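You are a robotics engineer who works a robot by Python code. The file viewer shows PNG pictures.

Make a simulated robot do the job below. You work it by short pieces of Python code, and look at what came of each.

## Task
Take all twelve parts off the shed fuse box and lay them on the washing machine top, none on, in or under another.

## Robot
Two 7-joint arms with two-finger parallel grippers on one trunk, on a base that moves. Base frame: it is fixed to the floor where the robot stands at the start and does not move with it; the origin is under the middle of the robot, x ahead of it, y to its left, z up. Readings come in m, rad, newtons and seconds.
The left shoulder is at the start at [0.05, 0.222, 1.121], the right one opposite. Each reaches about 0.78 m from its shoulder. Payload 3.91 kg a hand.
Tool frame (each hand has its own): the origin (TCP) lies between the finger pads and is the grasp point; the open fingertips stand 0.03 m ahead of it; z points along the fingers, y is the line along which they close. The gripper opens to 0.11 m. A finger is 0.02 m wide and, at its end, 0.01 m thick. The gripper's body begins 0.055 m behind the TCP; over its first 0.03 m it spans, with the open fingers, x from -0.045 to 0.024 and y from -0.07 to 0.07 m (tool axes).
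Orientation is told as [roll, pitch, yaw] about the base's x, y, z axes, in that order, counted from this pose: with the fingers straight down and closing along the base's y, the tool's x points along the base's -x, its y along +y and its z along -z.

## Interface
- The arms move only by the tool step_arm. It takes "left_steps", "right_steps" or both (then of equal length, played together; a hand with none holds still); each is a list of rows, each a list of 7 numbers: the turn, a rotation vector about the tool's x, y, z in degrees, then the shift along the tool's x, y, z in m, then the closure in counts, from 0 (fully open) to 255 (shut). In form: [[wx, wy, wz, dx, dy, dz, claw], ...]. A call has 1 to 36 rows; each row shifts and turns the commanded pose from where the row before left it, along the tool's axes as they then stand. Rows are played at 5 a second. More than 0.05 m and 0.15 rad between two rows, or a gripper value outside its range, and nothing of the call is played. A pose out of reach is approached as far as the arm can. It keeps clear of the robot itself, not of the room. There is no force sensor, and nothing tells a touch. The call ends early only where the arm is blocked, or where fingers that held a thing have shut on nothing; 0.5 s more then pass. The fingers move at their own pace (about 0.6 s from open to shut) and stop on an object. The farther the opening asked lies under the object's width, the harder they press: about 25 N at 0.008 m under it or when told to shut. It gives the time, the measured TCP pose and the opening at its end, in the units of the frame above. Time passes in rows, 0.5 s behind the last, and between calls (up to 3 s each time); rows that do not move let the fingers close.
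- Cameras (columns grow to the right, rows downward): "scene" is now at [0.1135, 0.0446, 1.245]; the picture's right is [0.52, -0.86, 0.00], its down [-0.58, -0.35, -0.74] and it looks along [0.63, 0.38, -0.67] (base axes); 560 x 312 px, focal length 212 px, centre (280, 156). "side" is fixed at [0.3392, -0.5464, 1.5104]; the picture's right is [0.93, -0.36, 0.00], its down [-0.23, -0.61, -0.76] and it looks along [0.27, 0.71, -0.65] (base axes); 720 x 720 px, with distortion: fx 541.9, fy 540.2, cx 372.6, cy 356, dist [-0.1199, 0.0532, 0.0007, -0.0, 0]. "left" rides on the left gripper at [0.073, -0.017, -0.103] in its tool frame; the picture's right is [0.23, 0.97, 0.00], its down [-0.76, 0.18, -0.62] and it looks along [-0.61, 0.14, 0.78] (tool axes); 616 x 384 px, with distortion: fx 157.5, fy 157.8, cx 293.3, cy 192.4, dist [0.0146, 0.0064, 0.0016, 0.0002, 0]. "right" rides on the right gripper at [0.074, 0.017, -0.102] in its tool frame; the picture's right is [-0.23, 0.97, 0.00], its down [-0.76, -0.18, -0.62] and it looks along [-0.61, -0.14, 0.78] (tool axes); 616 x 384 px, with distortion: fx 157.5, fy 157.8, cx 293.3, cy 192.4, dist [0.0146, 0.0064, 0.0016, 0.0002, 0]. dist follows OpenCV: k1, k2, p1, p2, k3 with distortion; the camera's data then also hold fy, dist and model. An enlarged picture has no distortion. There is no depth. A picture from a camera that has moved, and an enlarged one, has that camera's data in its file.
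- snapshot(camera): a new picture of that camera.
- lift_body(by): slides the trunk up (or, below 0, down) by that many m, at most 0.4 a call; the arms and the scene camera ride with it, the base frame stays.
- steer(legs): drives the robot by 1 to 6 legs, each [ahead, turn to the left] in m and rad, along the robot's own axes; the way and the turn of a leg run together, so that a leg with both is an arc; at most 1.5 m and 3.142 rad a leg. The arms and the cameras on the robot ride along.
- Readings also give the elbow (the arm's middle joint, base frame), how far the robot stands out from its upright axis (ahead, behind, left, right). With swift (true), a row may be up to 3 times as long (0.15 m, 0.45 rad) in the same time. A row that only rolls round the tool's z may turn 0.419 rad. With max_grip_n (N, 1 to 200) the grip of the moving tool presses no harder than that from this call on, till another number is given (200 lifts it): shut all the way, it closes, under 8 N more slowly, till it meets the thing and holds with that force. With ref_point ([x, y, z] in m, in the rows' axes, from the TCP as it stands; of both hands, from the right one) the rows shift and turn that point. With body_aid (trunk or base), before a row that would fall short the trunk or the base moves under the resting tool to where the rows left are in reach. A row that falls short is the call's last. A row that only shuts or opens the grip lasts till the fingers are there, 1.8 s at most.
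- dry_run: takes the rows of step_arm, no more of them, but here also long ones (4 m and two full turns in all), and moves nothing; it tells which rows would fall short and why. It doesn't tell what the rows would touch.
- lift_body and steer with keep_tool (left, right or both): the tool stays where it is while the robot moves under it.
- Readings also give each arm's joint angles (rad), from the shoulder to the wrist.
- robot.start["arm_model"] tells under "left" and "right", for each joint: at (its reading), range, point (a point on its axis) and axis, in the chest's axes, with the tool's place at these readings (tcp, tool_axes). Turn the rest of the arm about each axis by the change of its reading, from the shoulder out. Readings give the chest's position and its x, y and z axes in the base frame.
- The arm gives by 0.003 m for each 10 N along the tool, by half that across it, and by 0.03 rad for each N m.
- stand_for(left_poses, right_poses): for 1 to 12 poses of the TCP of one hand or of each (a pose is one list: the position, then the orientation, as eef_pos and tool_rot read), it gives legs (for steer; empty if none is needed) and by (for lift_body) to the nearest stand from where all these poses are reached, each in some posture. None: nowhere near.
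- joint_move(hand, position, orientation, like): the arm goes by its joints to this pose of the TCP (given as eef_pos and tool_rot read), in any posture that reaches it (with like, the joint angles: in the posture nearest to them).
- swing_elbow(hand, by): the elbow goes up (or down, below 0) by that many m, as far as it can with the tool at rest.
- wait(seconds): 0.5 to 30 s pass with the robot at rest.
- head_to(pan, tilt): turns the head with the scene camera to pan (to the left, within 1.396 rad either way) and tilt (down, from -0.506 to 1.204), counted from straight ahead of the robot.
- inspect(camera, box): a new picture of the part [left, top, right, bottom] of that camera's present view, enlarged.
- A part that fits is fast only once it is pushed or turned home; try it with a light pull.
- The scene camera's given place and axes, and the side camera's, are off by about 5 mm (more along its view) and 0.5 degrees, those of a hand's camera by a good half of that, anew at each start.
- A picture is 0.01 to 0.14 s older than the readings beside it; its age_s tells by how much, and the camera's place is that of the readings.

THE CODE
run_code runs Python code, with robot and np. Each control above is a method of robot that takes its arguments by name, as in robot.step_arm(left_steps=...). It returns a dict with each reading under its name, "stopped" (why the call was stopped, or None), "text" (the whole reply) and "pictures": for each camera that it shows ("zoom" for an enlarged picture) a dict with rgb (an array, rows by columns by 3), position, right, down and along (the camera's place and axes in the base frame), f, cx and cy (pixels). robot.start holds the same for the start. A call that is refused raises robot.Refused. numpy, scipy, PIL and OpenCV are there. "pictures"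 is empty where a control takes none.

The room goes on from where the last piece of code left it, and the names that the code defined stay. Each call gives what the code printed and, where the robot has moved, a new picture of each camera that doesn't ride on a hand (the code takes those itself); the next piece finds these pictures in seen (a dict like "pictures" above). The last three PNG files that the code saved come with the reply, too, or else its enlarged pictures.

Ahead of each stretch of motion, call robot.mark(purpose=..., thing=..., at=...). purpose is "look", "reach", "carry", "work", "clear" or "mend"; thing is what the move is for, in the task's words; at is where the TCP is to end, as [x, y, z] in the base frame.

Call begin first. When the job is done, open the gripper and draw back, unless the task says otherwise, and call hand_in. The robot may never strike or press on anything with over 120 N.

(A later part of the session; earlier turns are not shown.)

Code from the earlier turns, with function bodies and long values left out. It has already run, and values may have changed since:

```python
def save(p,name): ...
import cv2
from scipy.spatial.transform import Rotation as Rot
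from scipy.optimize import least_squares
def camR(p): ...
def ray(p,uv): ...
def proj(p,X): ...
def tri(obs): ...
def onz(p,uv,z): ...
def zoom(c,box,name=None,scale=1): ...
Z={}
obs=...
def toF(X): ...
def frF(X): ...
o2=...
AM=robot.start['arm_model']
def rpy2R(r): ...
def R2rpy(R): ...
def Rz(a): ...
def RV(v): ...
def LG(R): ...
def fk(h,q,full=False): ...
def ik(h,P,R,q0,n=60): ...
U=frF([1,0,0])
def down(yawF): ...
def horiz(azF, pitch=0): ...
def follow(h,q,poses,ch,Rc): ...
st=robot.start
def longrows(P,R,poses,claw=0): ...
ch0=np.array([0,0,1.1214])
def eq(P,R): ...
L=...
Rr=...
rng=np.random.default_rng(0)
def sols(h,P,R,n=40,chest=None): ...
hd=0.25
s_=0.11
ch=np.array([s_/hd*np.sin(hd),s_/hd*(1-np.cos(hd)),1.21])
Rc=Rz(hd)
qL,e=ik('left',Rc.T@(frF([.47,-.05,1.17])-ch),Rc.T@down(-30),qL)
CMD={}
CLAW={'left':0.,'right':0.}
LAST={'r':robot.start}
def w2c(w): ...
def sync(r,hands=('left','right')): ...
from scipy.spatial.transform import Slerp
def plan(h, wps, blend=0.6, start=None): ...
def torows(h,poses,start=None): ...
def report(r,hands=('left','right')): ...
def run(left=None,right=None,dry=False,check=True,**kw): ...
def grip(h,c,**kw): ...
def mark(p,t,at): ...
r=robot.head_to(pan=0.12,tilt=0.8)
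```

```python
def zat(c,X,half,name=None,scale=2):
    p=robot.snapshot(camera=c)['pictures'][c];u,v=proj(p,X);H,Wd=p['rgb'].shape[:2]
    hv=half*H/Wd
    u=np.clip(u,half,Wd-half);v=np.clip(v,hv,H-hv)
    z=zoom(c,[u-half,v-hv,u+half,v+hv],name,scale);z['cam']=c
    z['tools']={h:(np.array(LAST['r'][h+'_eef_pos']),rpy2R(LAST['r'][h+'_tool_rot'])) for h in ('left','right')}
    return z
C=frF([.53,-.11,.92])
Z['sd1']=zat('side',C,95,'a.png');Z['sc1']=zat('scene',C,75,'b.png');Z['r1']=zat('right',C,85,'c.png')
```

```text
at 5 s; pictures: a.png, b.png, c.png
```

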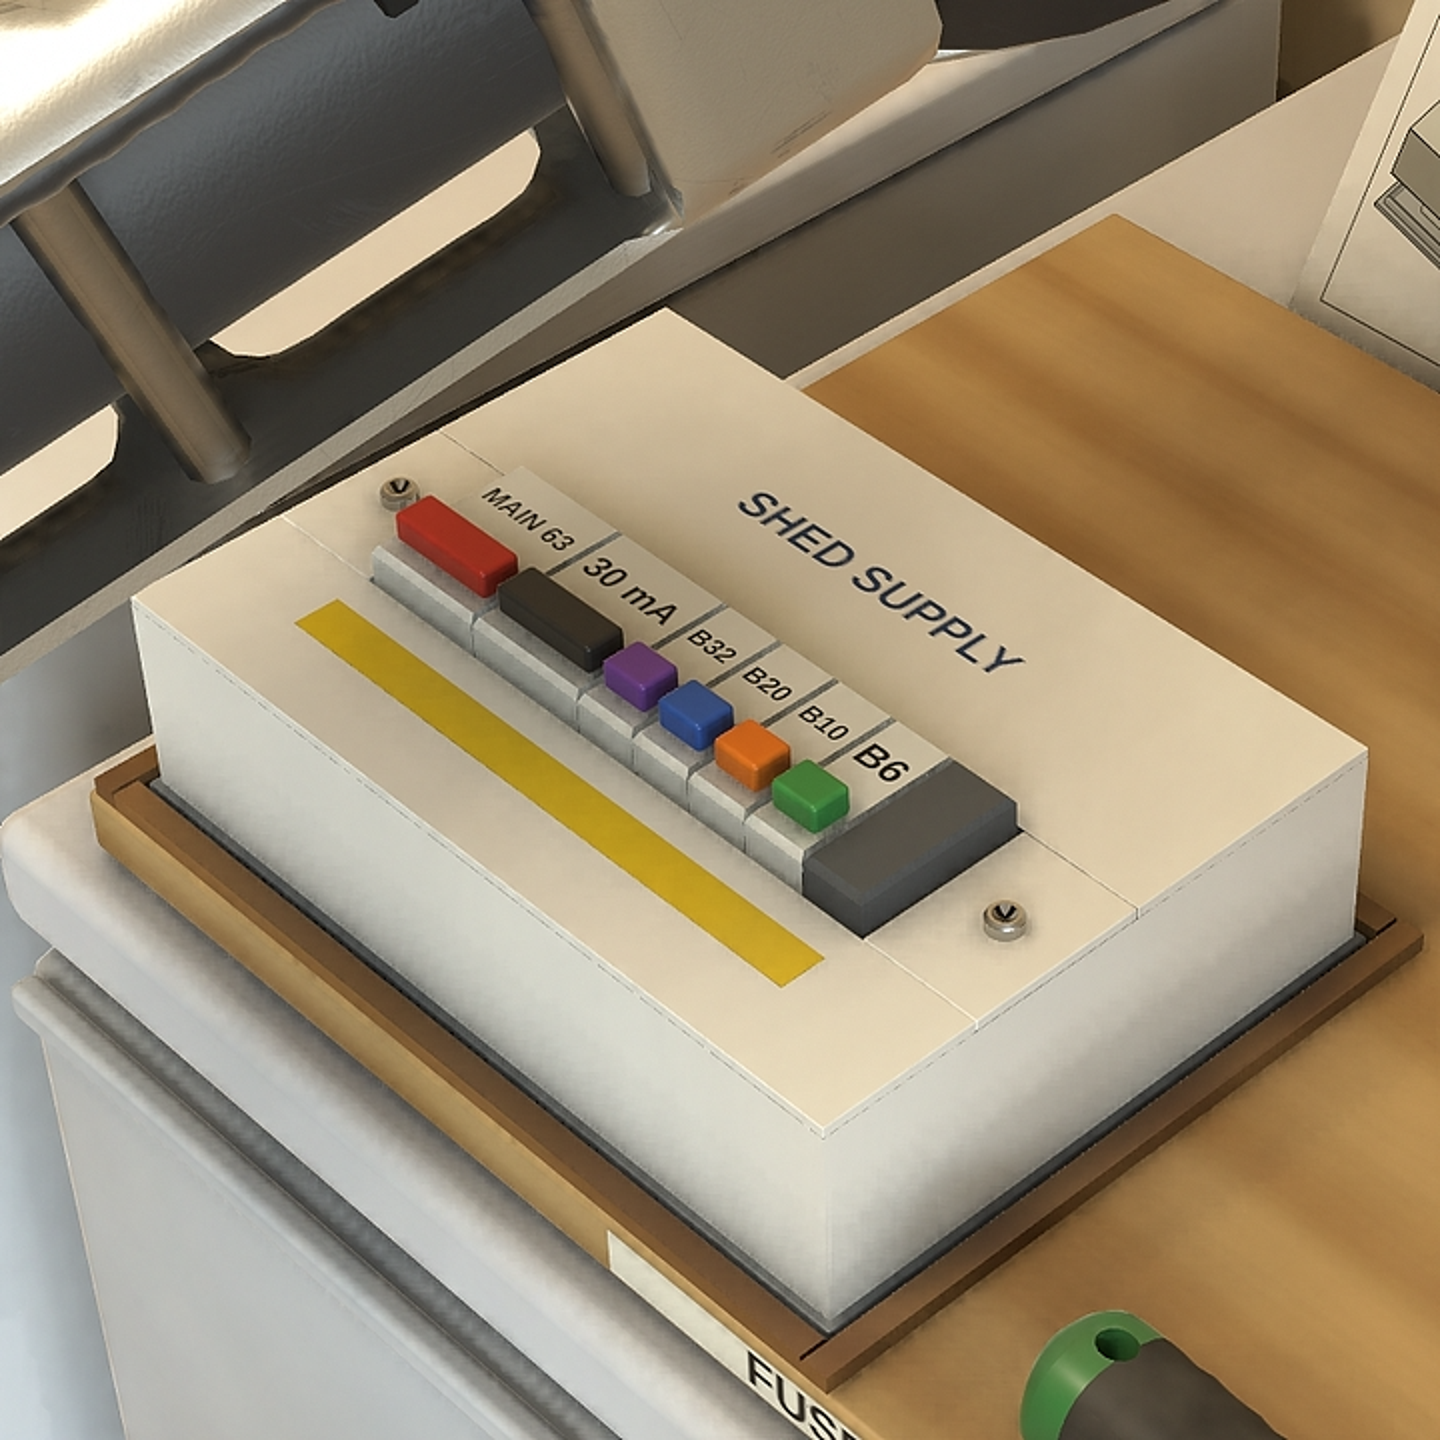

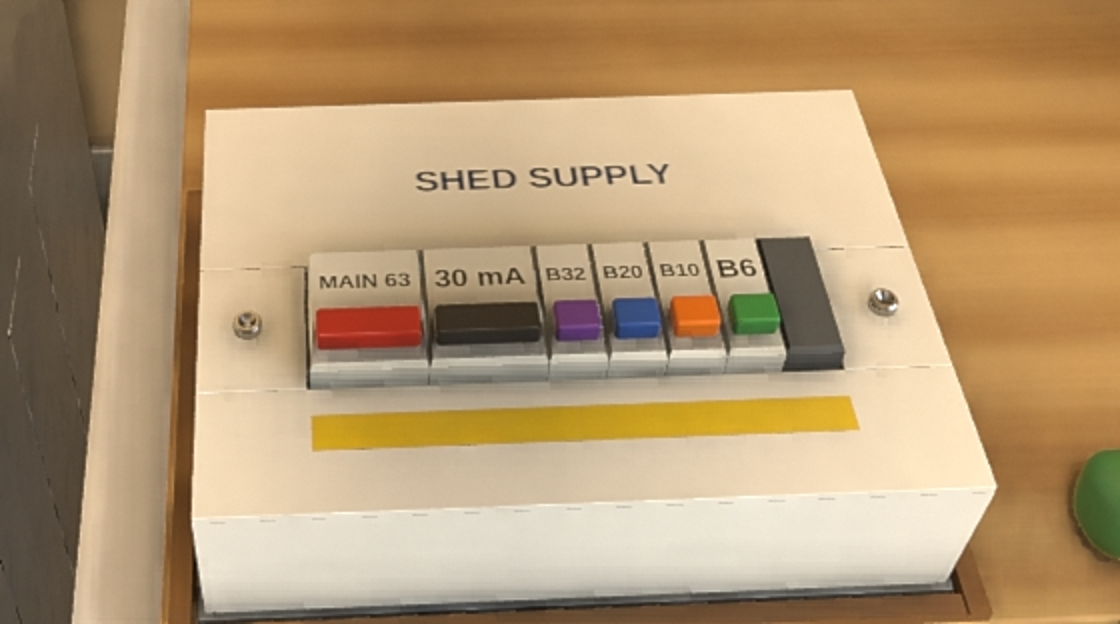

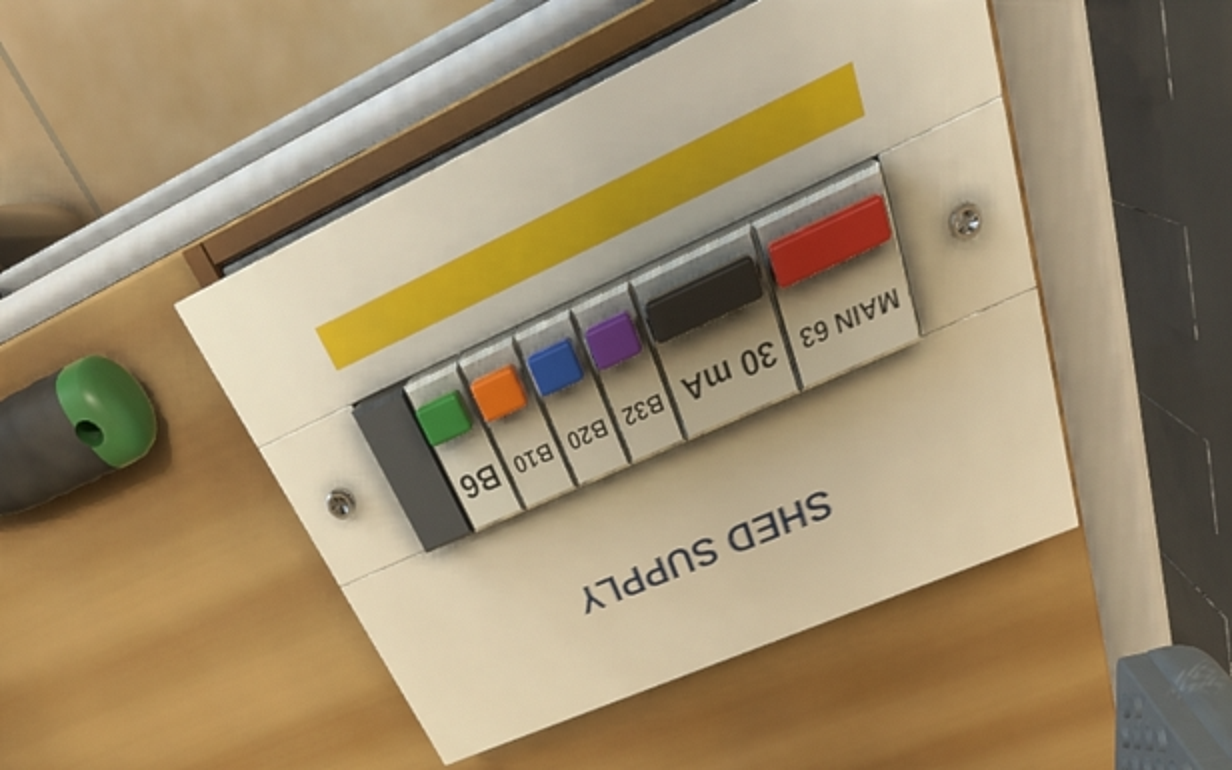

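```python
for k in Z:
    if 'cam' not in Z[k]:
        Z[k]['cam']={'sd':'side','si':'side','sc':'scene','r_':'right','ri':'right','R0':'right','L0':'left','l_':'left'}[k[:2]]
OB=[]
def add(pic,s=2,**pts):
    for k,(u,v) in pts.items(): OB.append((pic,k,u/s,v/s))
for k,o in list(obs.items())+[(k,o2[k]) for k in ['hole','tip','blk','h1','h2','lab','knob']]:
    for c,u,v in o: add(c,**{k:(u,v)})
add('sd1',FL=(132,597),FR=(822,1131),BL=(665,308),BR=(1367,749),yFL=(295,623),yBL=(336,600),yFR=(782,987),yBR=(825,959),sL=(399,488),sR=(1006,912),bFR=(826,1322),boardBL=(1112,213),hole=(1118,1344))
add('sc1',FL=(192,518),FR=(997,485),BL=(206,110),BR=(851,90),yFL=(312,451),yBL=(312,416),yFR=(860,429),yBR=(850,395),sL=(247,321),sR=(884,298),bFR=(950,581))
add('r1',FR=(174,304),BL=(1078,526),BR=(444,765),yFL=(853,62),yBL=(865,115),yFR=(315,328),yBR=(337,370),sL=(967,221),sR=(338,505),hole=(89,433))
add('l_wm',d1=(972,343),d2=(934,330),d3=(623,389),d4=(640,406),dot=(547,385),kn=(302,395))
add('sc_wm2',d1=(180,223),d2=(216,266),d3=(488,298),d4=(464,255),dot=(565,350),kn=(775,383))
add('sd_wm2',d1=(718,883),d2=(754,993),d3=(1018,1239),d4=(982,1127))
add('sd_wm',d1=(486,774),d3=(569,870))
CAL={c:np.zeros(6) for c in ('side','scene','left','right')};NZ={};LM={}
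def key(p): return (p['cam'],)+tuple(np.round(p['position'],4))+tuple(np.round(p['along'],3))
def corr(p,x=None):
    if x is None: x=CAL[p['cam']]+NZ.get(key(p),0)
    R=camR(p);q=dict(p);q['position']=np.array(p['position'])+R@x[:3];R=R@RV(x[3:])
    q['right'],q['down'],q['along']=R.T;return q
TOOLPRI={}  # name -> (hand, prior in tool frame, sigma)
FLAT=[['FL','FR','BL','BR','yFL','yBL','yFR','yBR'],['sL','sR'],['h1','h2'],['d1','d4'],['d2','d3']]
def BA(show=True):
    names=sorted({o[1] for o in OB});keys=sorted({key(Z[o[0]]) for o in OB if Z[o[0]]['cam']!='side'});cams=list(CAL)
    for n in names:
        if n not in LM: LM[n]=np.array(TOOLPRI[n][1],float) if n in TOOLPRI else tri([(Z[o[0]],o[2:]) for o in OB if o[1]==n])[0]
    x0=np.r_[np.concatenate([CAL[c] for c in cams]),np.concatenate([NZ.get(k,np.zeros(6)) for k in keys]),np.concatenate([LM[n] for n in names])]
    pics=sorted({o[0] for o in OB});Rn={p:camR(Z[p]) for p in pics};kk={p:key(Z[p]) for p in pics}
    def un(x):
        return dict(zip(cams,x[:24].reshape(-1,6))),dict(zip(keys,x[24:24+6*len(keys)].reshape(-1,6))),dict(zip(names,x[24+6*len(keys):].reshape(-1,3)))
    def res(x):
        cal,nz,lm=un(x);out=[];PR={}
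        for p in pics:
            d=cal[Z[p]['cam']]+nz.get(kk[p],0);PR[p]=(Z[p]['position']+Rn[p]@d[:3],Rn[p]@cv2.Rodrigues(d[3:])[0])
        for p,n,u,v in OB:
            X=lm[n];z=Z[p]
            if n in TOOLPRI: T=z['tools'][TOOLPRI[n][0]];X=T[0]+T[1]@X
            c=(X-PR[p][0])@PR[p][1];sg=0.8
            if n in TOOLPRI and z['cam']!=TOOLPRI[n][0]: sg=0.8+z['f']/c[2]*0.0005
            out+=[(z['f']*c[0]/c[2]+z['cx']-u)/sg,(z['f']*c[1]/c[2]+z['cy']-v)/sg]
        for c in cams: out+=list(cal[c]/(np.array([.004,.004,.007,.007,.007,.007])*(0.55 if c in('left','right') else 1)))
        for k in keys: out+=list(nz[k]/np.array([.0006]*3+[.0015]*3))
        for g in FLAT:
            zz=np.array([lm[n][2] for n in g]);out+=list((zz-zz.mean())/0.0002)
        for n in names:
            if n in TOOLPRI: out+=list((lm[n]-TOOLPRI[n][1])/TOOLPRI[n][2])
        return np.array(out)
    s=least_squares(res,x0,loss='soft_l1',f_scale=2,x_scale=0.001);cal,nz,lm=un(s.x);CAL.update(cal);NZ.update(nz);LM.update(lm)
    e=s.fun[:2*len(OB)].reshape(-1,2);print('rms',e.std(),[(o[:2],x.round(1)) for o,x in zip(OB,e) if abs(x).max()>2.5])
    sd=un(np.sqrt(np.diag(np.linalg.pinv(s.jac.T@s.jac))))
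    for c in cams: print(c,cal[c])
    for n in names:
        if show is True or n in show: print(n,lm[n] if n in TOOLPRI else toF(lm[n]),sd[2][n])
BA()
for n,(u,v) in dict(butt=(112,232),band0=(178,280),belly=(292,385),waist=(420,484),flare=(497,555),front=(522,572)).items(): print(n,toF(onz(corr(Z['sd_drv']),(u/2,v/2),LM['hole'][2]-0.0165)))
```

```text
rms 0.4564989275360457 []
side [ 0.0023  0.0021 -0.0009  0.0031 -0.0014  0.0015]
scene [-0.0057 -0.0011 -0.0017  0.0008  0.0031  0.0036]
left [ 0.0014  0.0006  0.0059 -0.0026 -0.0006 -0.0005]
right [-0.002  -0.0001 -0.0039  0.0003 -0.0018 -0.0063]
BL [0.6183 0.0104 0.9281] [0.0024 0.0021 0.0028]
BR [ 0.6201 -0.2212  0.9279] [0.0027 0.002  0.0028]
FL [0.457  0.0087 0.9279] [0.002  0.0018 0.0028]
FR [ 0.459  -0.2229  0.9279] [0.0022 0.0019 0.0028]
bFR [ 0.4582 -0.2231  0.8717] [0.0022 0.0019 0.003 ]
blk [ 0.4762 -0.4592  0.8752] [0.0027 0.0025 0.003 ]
boardBL [0.7938 0.0259 0.8672] [0.0033 0.0031 0.0035]
d1 [0.3925 0.44   0.8037] [0.0024 0.0035 0.0035]
d2 [0.393  0.4426 0.7747] [0.0024 0.0035 0.0036]
d3 [0.3939 0.3319 0.7748] [0.0022 0.003  0.0036]
d4 [0.3933 0.3293 0.8037] [0.0022 0.003  0.0035]
dot [0.394  0.3114 0.7447] [0.0024 0.0032 0.0045]
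h1 [ 0.5238 -0.4572  0.8737] [0.0028 0.0025 0.003 ]
h2 [ 0.524  -0.4935  0.8737] [0.0029 0.0027 0.003 ]
hole [ 0.48   -0.2841  0.8988] [0.0024 0.002  0.0029]
kn [0.3739 0.2112 0.7779] [0.0023 0.0026 0.0042]
knob [ 0.4233 -0.3379  0.826 ] [0.0023 0.0022 0.0031]
lab [ 0.4473 -0.3278  0.864 ] [0.0024 0.0022 0.003 ]
sL [ 0.5226 -0.0059  0.932 ] [0.0022 0.0019 0.0028]
sR [ 0.5246 -0.2067  0.932 ] [0.0024 0.0019 0.0028]
tip [ 0.4777 -0.475   0.8727] [0.0027 0.0026 0.003 ]
yBL [ 0.4897 -0.0254  0.9281] [0.0021 0.0018 0.0028]
yBR [ 0.4913 -0.188   0.9281] [0.0023 0.0019 0.0028]
yFL [ 0.4779 -0.0254  0.9281] [0.0021 0.0018 0.0028]
yFR [ 0.4795 -0.1881  0.9281] [0.0022 0.0019 0.0028]
butt [ 0.4776 -0.2674  0.8823]
band0 [ 0.4784 -0.2846  0.8823]
belly [ 0.4759 -0.3168  0.8823]
waist [ 0.4764 -0.3484  0.8823]
flare [ 0.4749 -0.3683  0.8823]
front [ 0.4753 -0.3738  0.8823]
at 5 s; pictures: none, as the robot has not moved
```

```python
mark('reach','screwdriver',frF([.476,-.35,.90]))
p=plan('right',[dict(P=frF([.476,-.345,1.0]),R=down(-90),c=w2c(0.06)),dict(P=frF([.476,-.35,.955]),v=0.12)])
run(right=p)
C=frF([.476,-.37,.88])
Z['r2']=zat('right',frF([.476,-.30,.88]),150,'a.png');Z['sc2']=zat('scene',frF([.476,-.37,.92]),60,'b.png');Z['sd2']=zat('side',frF([.476,-.37,.9]),80,'c.png')
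```

```text
t 8.3 stopped None chest [0.1079, 0.0144, 1.2132]
right F [ 0.4771 -0.351   0.9535] err mm [ 1.1 -1.  -1.5] rot err [0.002 0.002 0.   ] w 0.06 q [1.587, 1.016, -1.82, 1.888, -1.637, 1.344, -0.841] elb [ 0.26 -0.52  1.21]
at 8 s; pictures: scene, side, a.png, b.png, c.png
```

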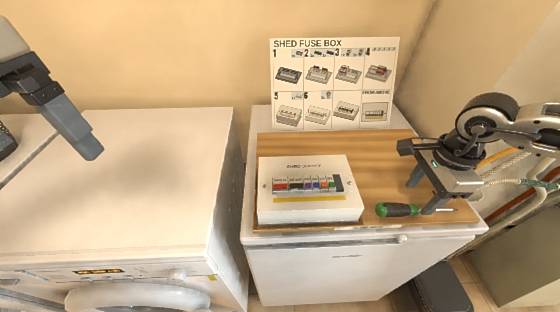

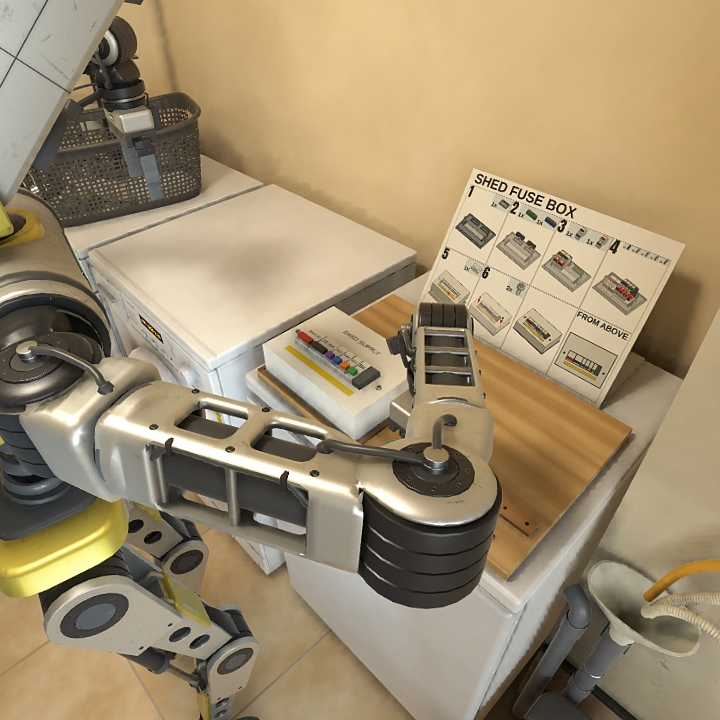

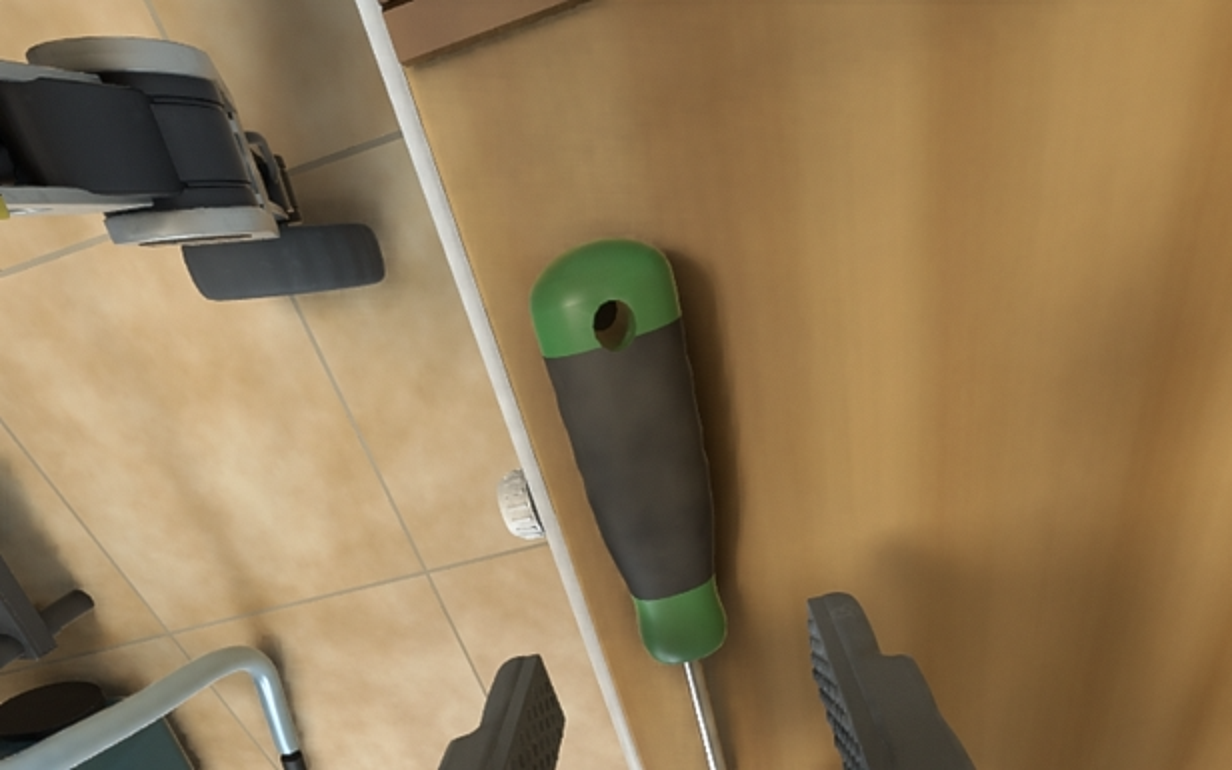

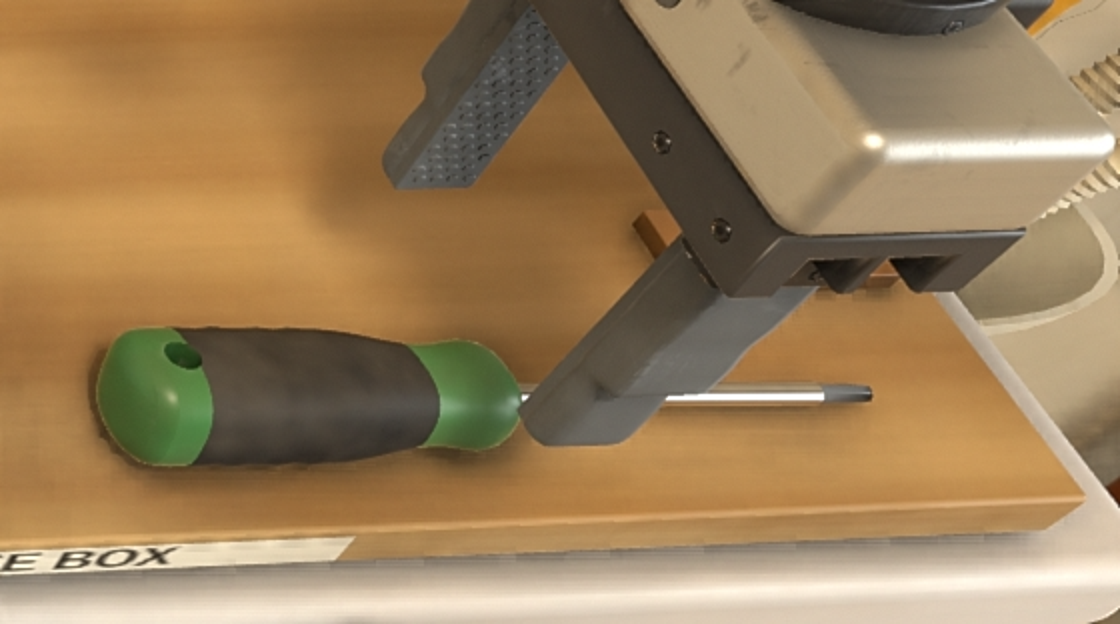

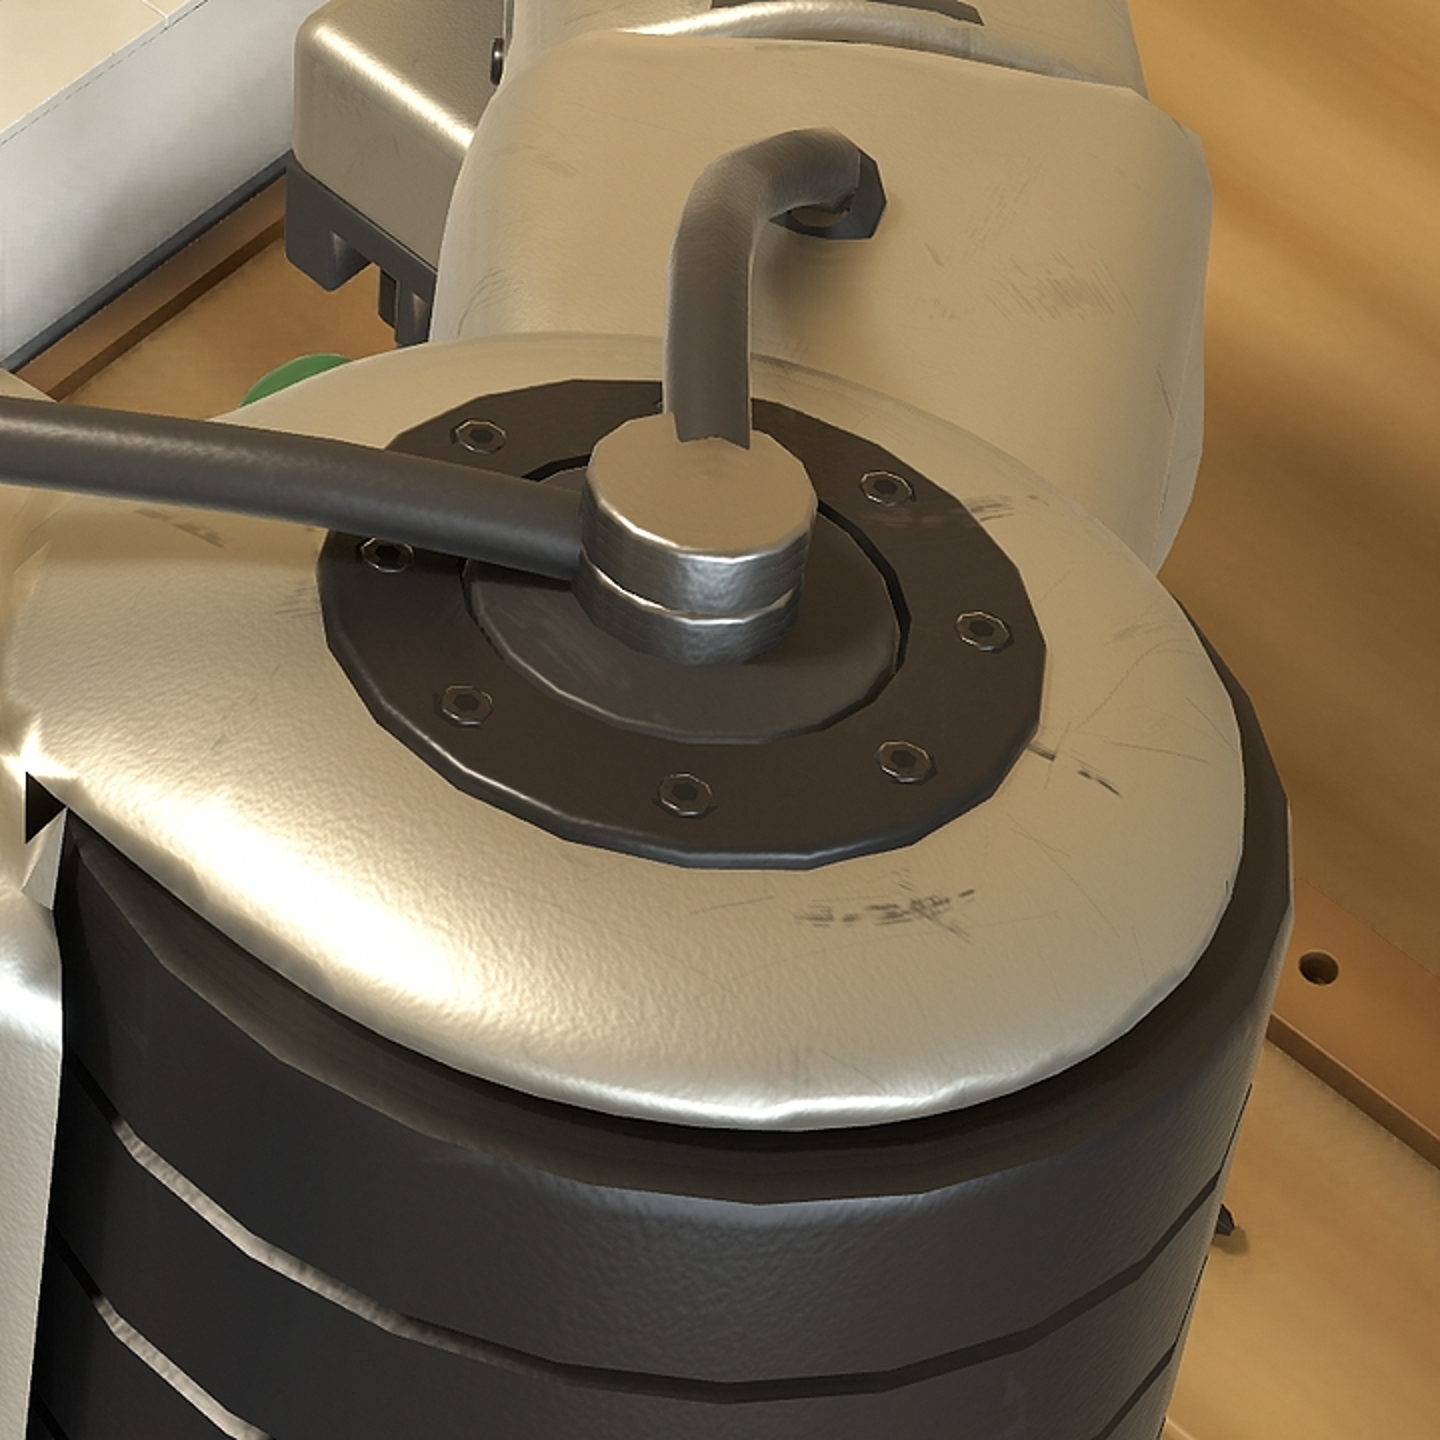

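```python
def fing(pic,h,w,s=2,**pts):
    for k,(u,v) in pts.items():
        n=f'{h[0]}f{int(round(w*1e4))}{k}';TOOLPRI[n]=(h,np.array([0.008*(1 if k[0]=='p' else -1),w/2*(1 if k[1]=='p' else -1),0.03]),np.array([.0007,.0003,.0007]));OB.append((pic,n,u/s,v/s))
fing('r2','right',0.06,pp=(807,599),mp=(811,662),pm=(540,655),mm=(565,718))
fing('sc2','right',0.06,pp=(397,189),mp=(470,187))
Z['r_drv']['tools']=Z['r_box']['tools']=Z['sc_wm']['tools']=Z['L0']['tools']={h:(np.array(st[h+'_eef_pos']),rpy2R(st[h+'_tool_rot'])) for h in ('left','right')}
fing('r_drv','right',0.11,pm=(291,241),mm=(388,430))
fing('r_box','right',0.11,pp=(579,431),mp=(578,517))
fing('sc_wm','left',0.11,pp=(541,195),mp=(578,176))
fing('L0','left',0.11,pp=(708,343),mp=(692,375),pm=(465,292),mm=(466,328))
add('r2',hole=(614,325));add('sc2',hole=(183,355),tip=(873,394),blk=(823,394),lab=(355,537))
BA(show=[k for k in TOOLPRI]+['hole','tip','sR','sL','FR','lab','boardBL','h1'])
for n,(u,v) in dict(band0=(611,338),belly=(648,470),waist=(675,590),front=(693,660)).items(): print(n,toF(onz(corr(Z['r2']),(u/2,v/2),LM['hole'][2]-0.0165)))
```

```text
rms 0.49565743572751403 []
side [ 0.0024  0.0052 -0.      0.0017 -0.0007  0.0051]
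scene [-0.005   0.0007  0.0003 -0.0013  0.0053  0.0058]
left [ 0.0004 -0.0008  0.0073 -0.0026 -0.0028  0.0007]
right [-0.0022 -0.0018 -0.0008  0.0017 -0.0059 -0.0046]
FR [ 0.4579 -0.2246  0.9242] [0.0005 0.0004 0.0008]
boardBL [0.7924 0.0226 0.8636] [0.0016 0.0022 0.0019]
h1 [ 0.5218 -0.4592  0.87  ] [0.0007 0.0008 0.001 ]
hole [ 0.4785 -0.2859  0.8952] [0.0005 0.0005 0.0009]
lab [ 0.4457 -0.3294  0.8604] [0.0005 0.0006 0.001 ]
lf1100mm [-0.0082 -0.0549  0.03  ] [0.0006 0.0003 0.0007]
lf1100mp [-0.009   0.0549  0.0299] [0.0007 0.0003 0.0006]
lf1100pm [ 0.0083 -0.055   0.0302] [0.0006 0.0003 0.0007]
lf1100pp [0.0084 0.055  0.0303] [0.0006 0.0003 0.0006]
rf1100mm [-0.0088 -0.055   0.0294] [0.0005 0.0003 0.0006]
rf1100mp [-0.0087  0.055   0.0295] [0.0005 0.0003 0.0006]
rf1100pm [ 0.0094 -0.0552  0.03  ] [0.0005 0.0003 0.0006]
rf1100pp [0.0088 0.0551 0.0301] [0.0005 0.0003 0.0006]
rf600mm [-0.0085 -0.0301  0.0294] [0.0006 0.0003 0.0007]
rf600mp [-0.0076  0.03    0.0303] [0.0006 0.0003 0.0006]
rf600pm [ 0.0089 -0.0302  0.03  ] [0.0005 0.0003 0.0006]
rf600pp [0.0089 0.0304 0.0303] [0.0006 0.0003 0.0006]
sL [ 0.5222 -0.0077  0.9282] [0.0007 0.0006 0.0009]
sR [ 0.5235 -0.2086  0.9282] [0.0006 0.0004 0.0009]
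tip [ 0.4755 -0.4768  0.8691] [0.0007 0.0009 0.001 ]
band0 [ 0.4753 -0.2897  0.8787]
belly [ 0.4766 -0.3196  0.8787]
waist [ 0.4762 -0.3533  0.8787]
front [ 0.4765 -0.3772  0.8787]
at 8 s; pictures: none, as the robot has not moved
```

```python
def trim(h,k=0.3):
    r=LAST['r'];P=np.array(r[h+'_eef_pos']);R=rpy2R(r[h+'_tool_rot'])
    CMD[h]=(CMD[h][0]+k*(P-CMD[h][0]),RV(k*LG(R@CMD[h][1].T))@CMD[h][1])
trim('right',0.5)
PICK=(frF([.4762,-.353,.897]),down(-90))
mark('reach','screwdriver',PICK[0])
run(right=plan('right',[dict(P=PICK[0],R=PICK[1],v=0.1)]))
grip('right',255)
Z['r3']=zat('right',frF([.476,-.35,.88]),200,'a.png')
HO=(frF([.50,-.17,1.09]),horiz(75))
p=plan('right',[dict(P=PICK[0]+[0,0,0.05],v=0.12),dict(P=frF([.485,-.31,1.04]),R=horiz(85,45)),dict(P=HO[0],R=HO[1])])
run(right=p,dry=True)
tipT=PICK[1].T@(LM['tip']-PICK[0]);print(tipT)
for P,R,c in p: print(toF(P+R@tipT))
```

```text
t 9.7 stopped None chest [0.108, 0.0144, 1.2132]
right F [ 0.4792 -0.3526  0.8968] err mm [ 3.   0.4 -0.2] rot err [0.002 0.003 0.   ] w 0.06 q [1.466, 0.981, -1.859, 1.822, -1.726, 1.225, -0.846] elb [ 0.27 -0.52  1.19]
t 10.5 stopped None chest [0.1081, 0.0144, 1.2131]
right F [ 0.479  -0.3524  0.8966] err mm [ 2.8  0.6 -0.4] rot err [0.002 0.003 0.   ] w 0.0265 q [1.466, 0.981, -1.859, 1.822, -1.726, 1.225, -0.845] elb [ 0.27 -0.52  1.19]
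17 rows: every row is in reach
[-0.1238 -0.0007  0.0279]
[ 0.4755 -0.4768  0.8731]
[ 0.4755 -0.4768  0.8844]
[ 0.4755 -0.4754  0.8999]
[ 0.4755 -0.4701  0.9127]
[ 0.4756 -0.4602  0.9184]
[ 0.4758 -0.4453  0.9194]
[ 0.4763 -0.4282  0.9212]
[ 0.4769 -0.4093  0.9245]
[ 0.4782 -0.386   0.9281]
[ 0.4804 -0.3563  0.9312]
[ 0.4837 -0.3205  0.934 ]
[ 0.488  -0.281   0.9375]
[ 0.4928 -0.241   0.9431]
[ 0.4981 -0.201   0.9509]
[ 0.5026 -0.169   0.9587]
[ 0.5055 -0.1497  0.9642]
[ 0.5066 -0.1429  0.9662]
at 11 s; pictures: scene, side, a.png
```

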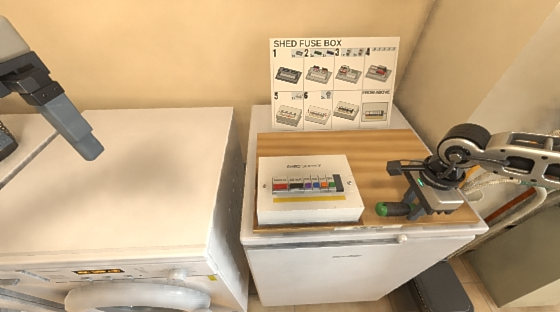

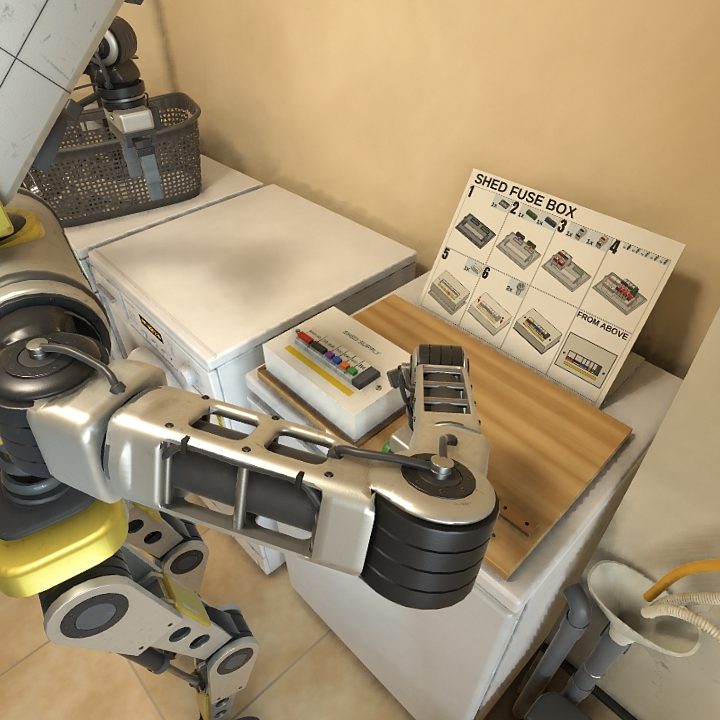

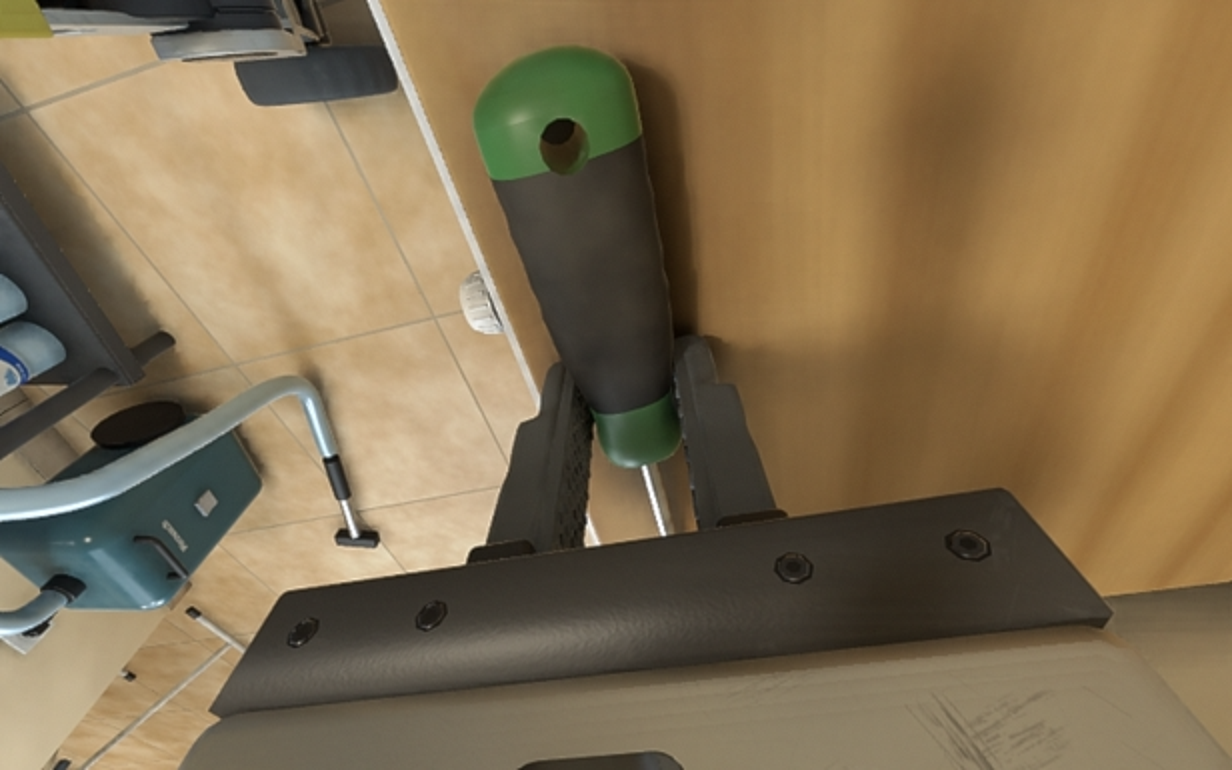

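```python
trim('right',0.3)
HO=(frF([.49,-.175,1.095]),horiz(75,3.5))
mark('carry','screwdriver',HO[0])
p=plan('right',[dict(P=CMD['right'][0]+[0,0,0.05],v=0.12),dict(P=frF([.485,-.31,1.07]),R=horiz(85,45)),dict(P=HO[0],R=HO[1])])
run(right=p)
C=frF([.495,-.155,1.07])
Z['r4']=zat('right',C,308,'a.png');Z['sc4']=zat('scene',C,110,'b.png');Z['sd4']=zat('side',C,100,'c.png')
```

```text
t 14.2 stopped None chest [0.1067, 0.0143, 1.2114]
right F [ 0.4899 -0.1742  1.0961] err mm [-0.1  0.8  1.1] rot err [-0.001 -0.002  0.001] w 0.0265 q [1.087, 1.114, -1.353, 1.995, -0.223, 0.586, -1.684] elb [ 0.21 -0.53  1.14]
at 14 s; pictures: scene, side, a.png, b.png, c.png
```

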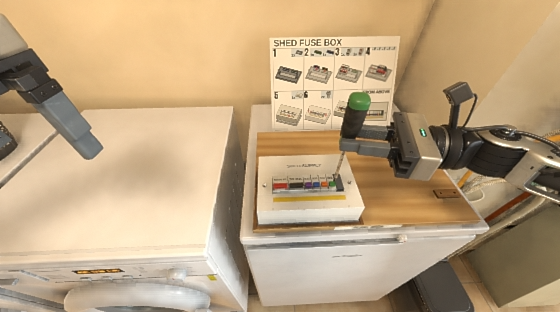

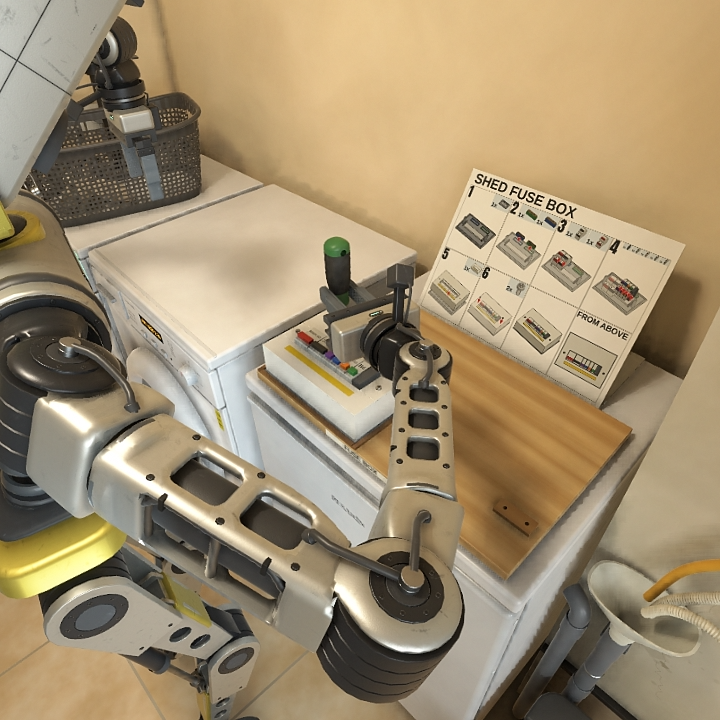

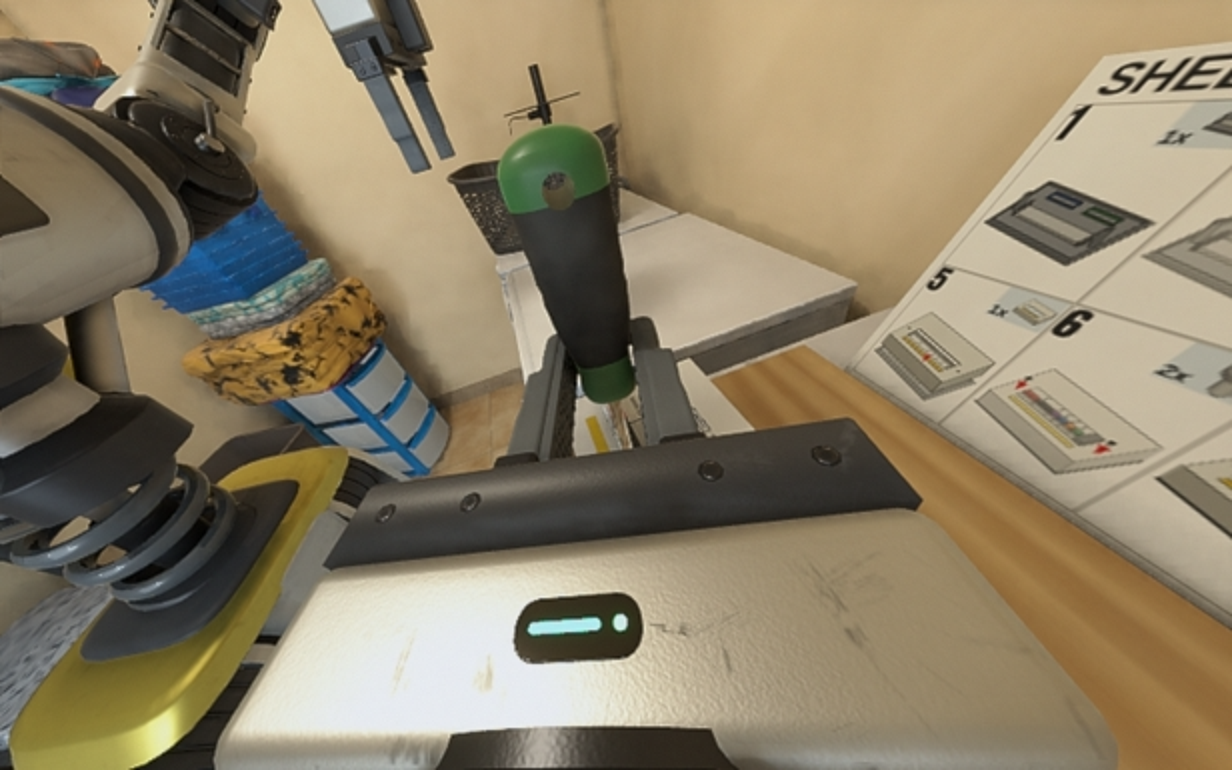

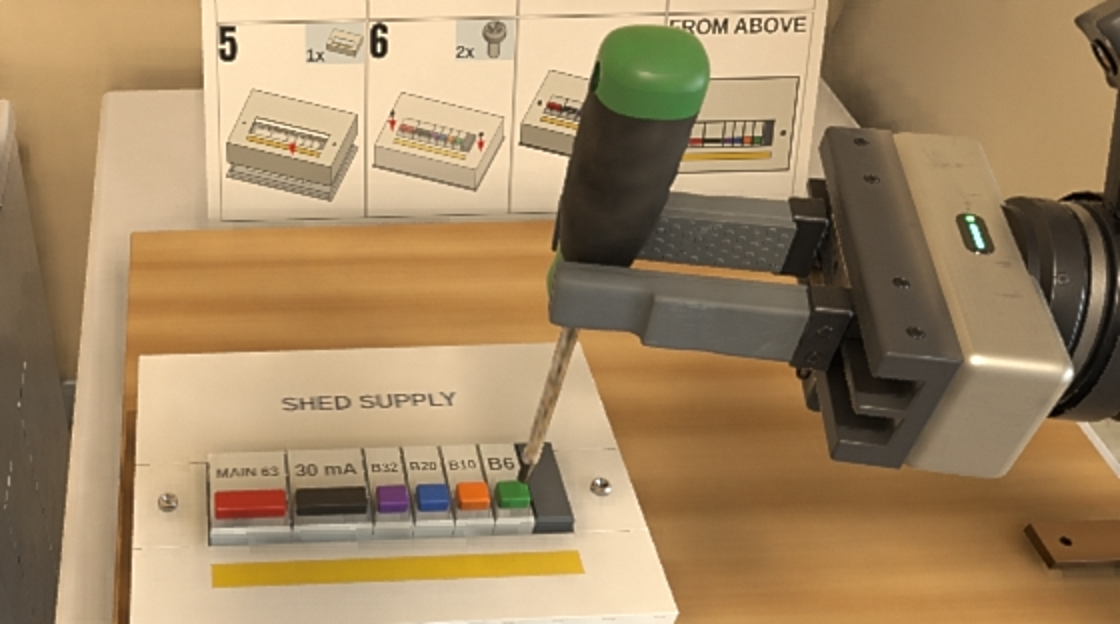

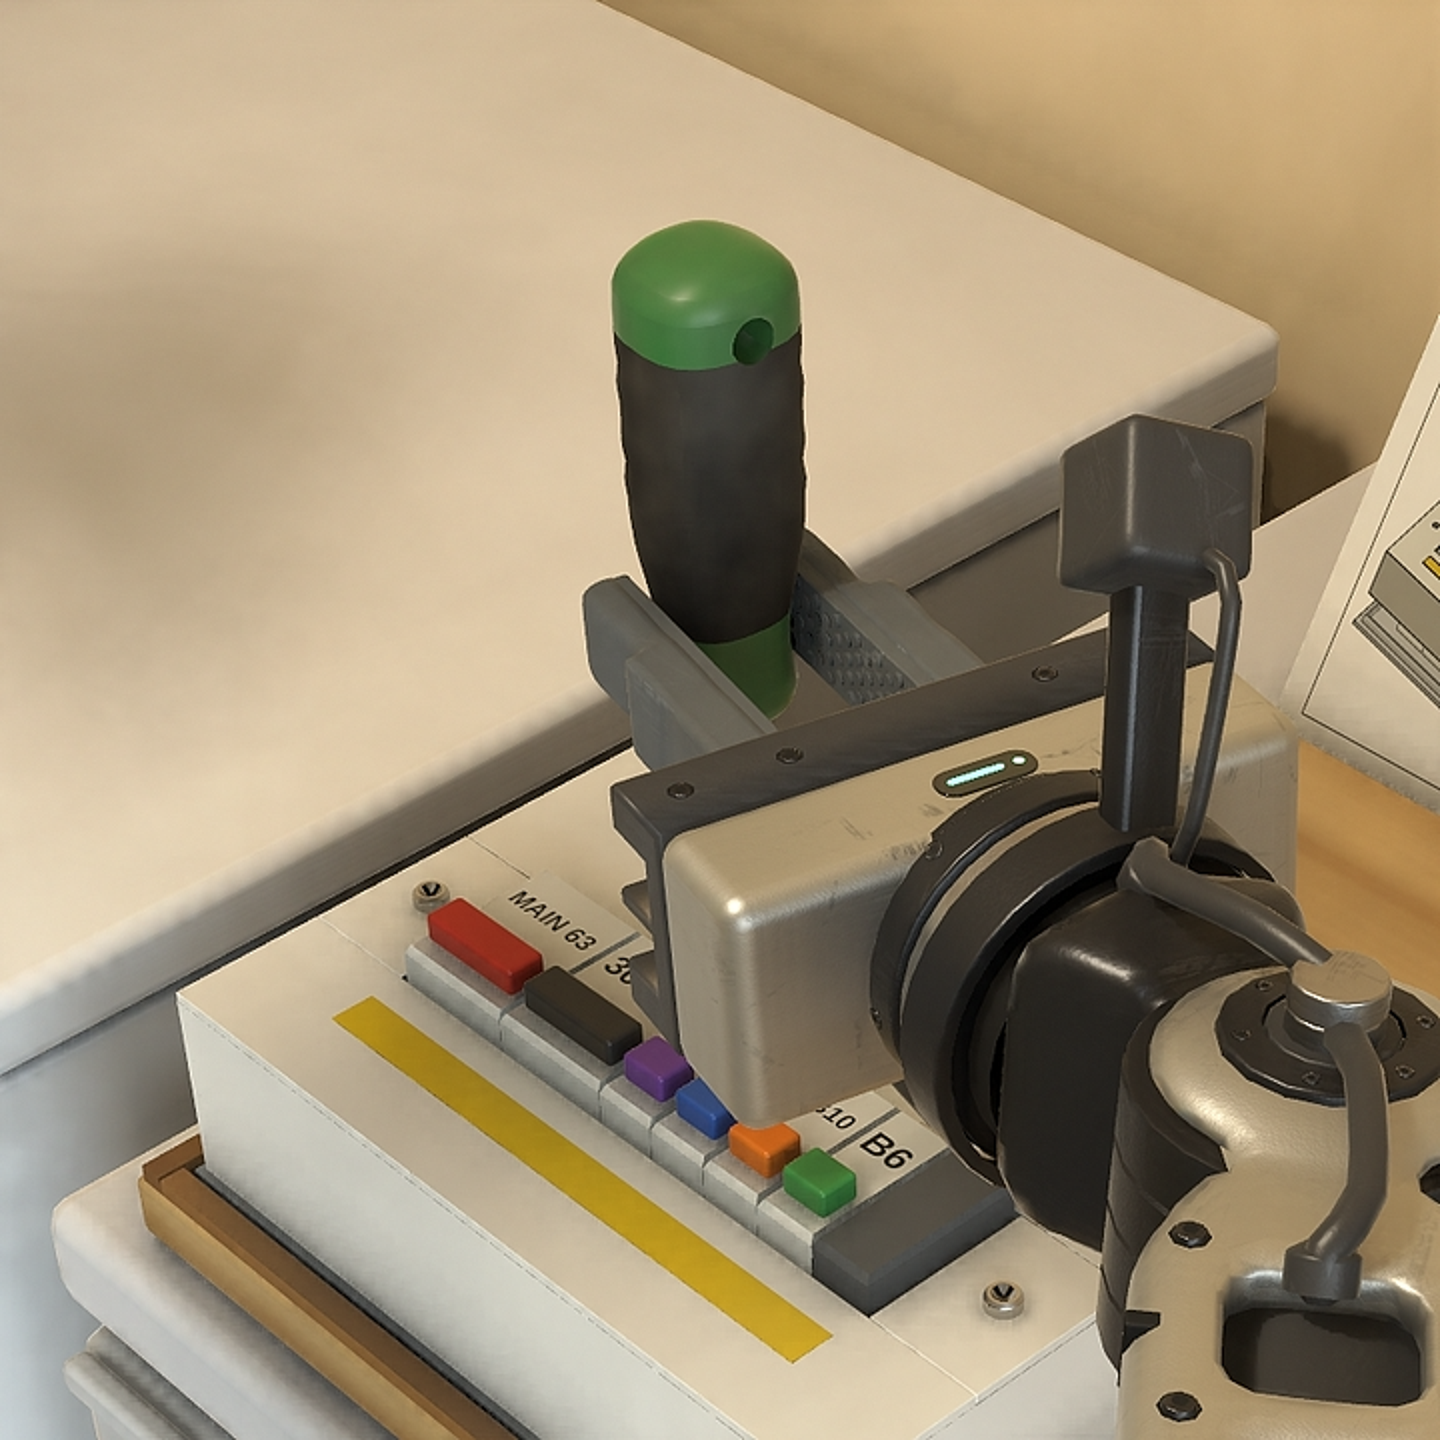

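```python
def bolts(pic,h,s=2,**pts):
    for k,(u,v) in pts.items():
        n=h[0]+k;TOOLPRI[n]=(h,np.array([0.019,{'b1':-.05,'b2':-.028,'b3':.028,'b4':.05}[k],-0.065]),np.array([.01,.01,.01]));OB.append((pic,n,u/s,v/s))
bolts('r3','right',b1=(302,632),b2=(431,616),b3=(793,568),b4=(968,545))
bolts('sc4','right',b1=(915,332),b2=(901,283),b3=(871,179),b4=(860,141))
bolts('sd4','right',b1=(680,791),b2=(790,755),b3=(1044,673))
add('sc4',BL=(140,356),FR=(678,614),yFL=(212,588),yBL=(212,565),yFR=(584,572),yBR=(577,550),sL=(168,500),sR=(601,484),h1=(1065,541),boardBL=(132,233))
BA(show=['rb1','rb2','rb3','rb4','sR','sL'])
Z['l4']=zat('left',C,110,'a.png');Z['sc4b']=zat('scene',C+[0,0,.02],85,'b.png');Z['r4b']=zat('right',C+[0,0,.05],150,'c.png')
```

```text
rms 0.4900977615180101 []
side [0.0006 0.0038 0.     0.0012 0.0004 0.0034]
scene [-0.0048  0.0008 -0.0002 -0.0005  0.0045  0.0048]
left [ 0.0004 -0.0008  0.0072 -0.0024 -0.0026  0.    ]
right [-0.0018 -0.0015 -0.0016  0.0021 -0.0053 -0.0063]
rb1 [ 0.0215 -0.0462 -0.0648] [0.0008 0.0008 0.0006]
rb2 [ 0.0215 -0.0255 -0.0649] [0.0008 0.0008 0.0006]
rb3 [ 0.0214  0.0244 -0.0649] [0.0009 0.0008 0.0007]
rb4 [ 0.0213  0.045  -0.0648] [0.001  0.001  0.0008]
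sL [ 0.5214 -0.0076  0.9294] [0.0006 0.0006 0.0008]
sR [ 0.523  -0.208   0.9295] [0.0005 0.0004 0.0008]
at 14 s; pictures: a.png, b.png, c.png
```

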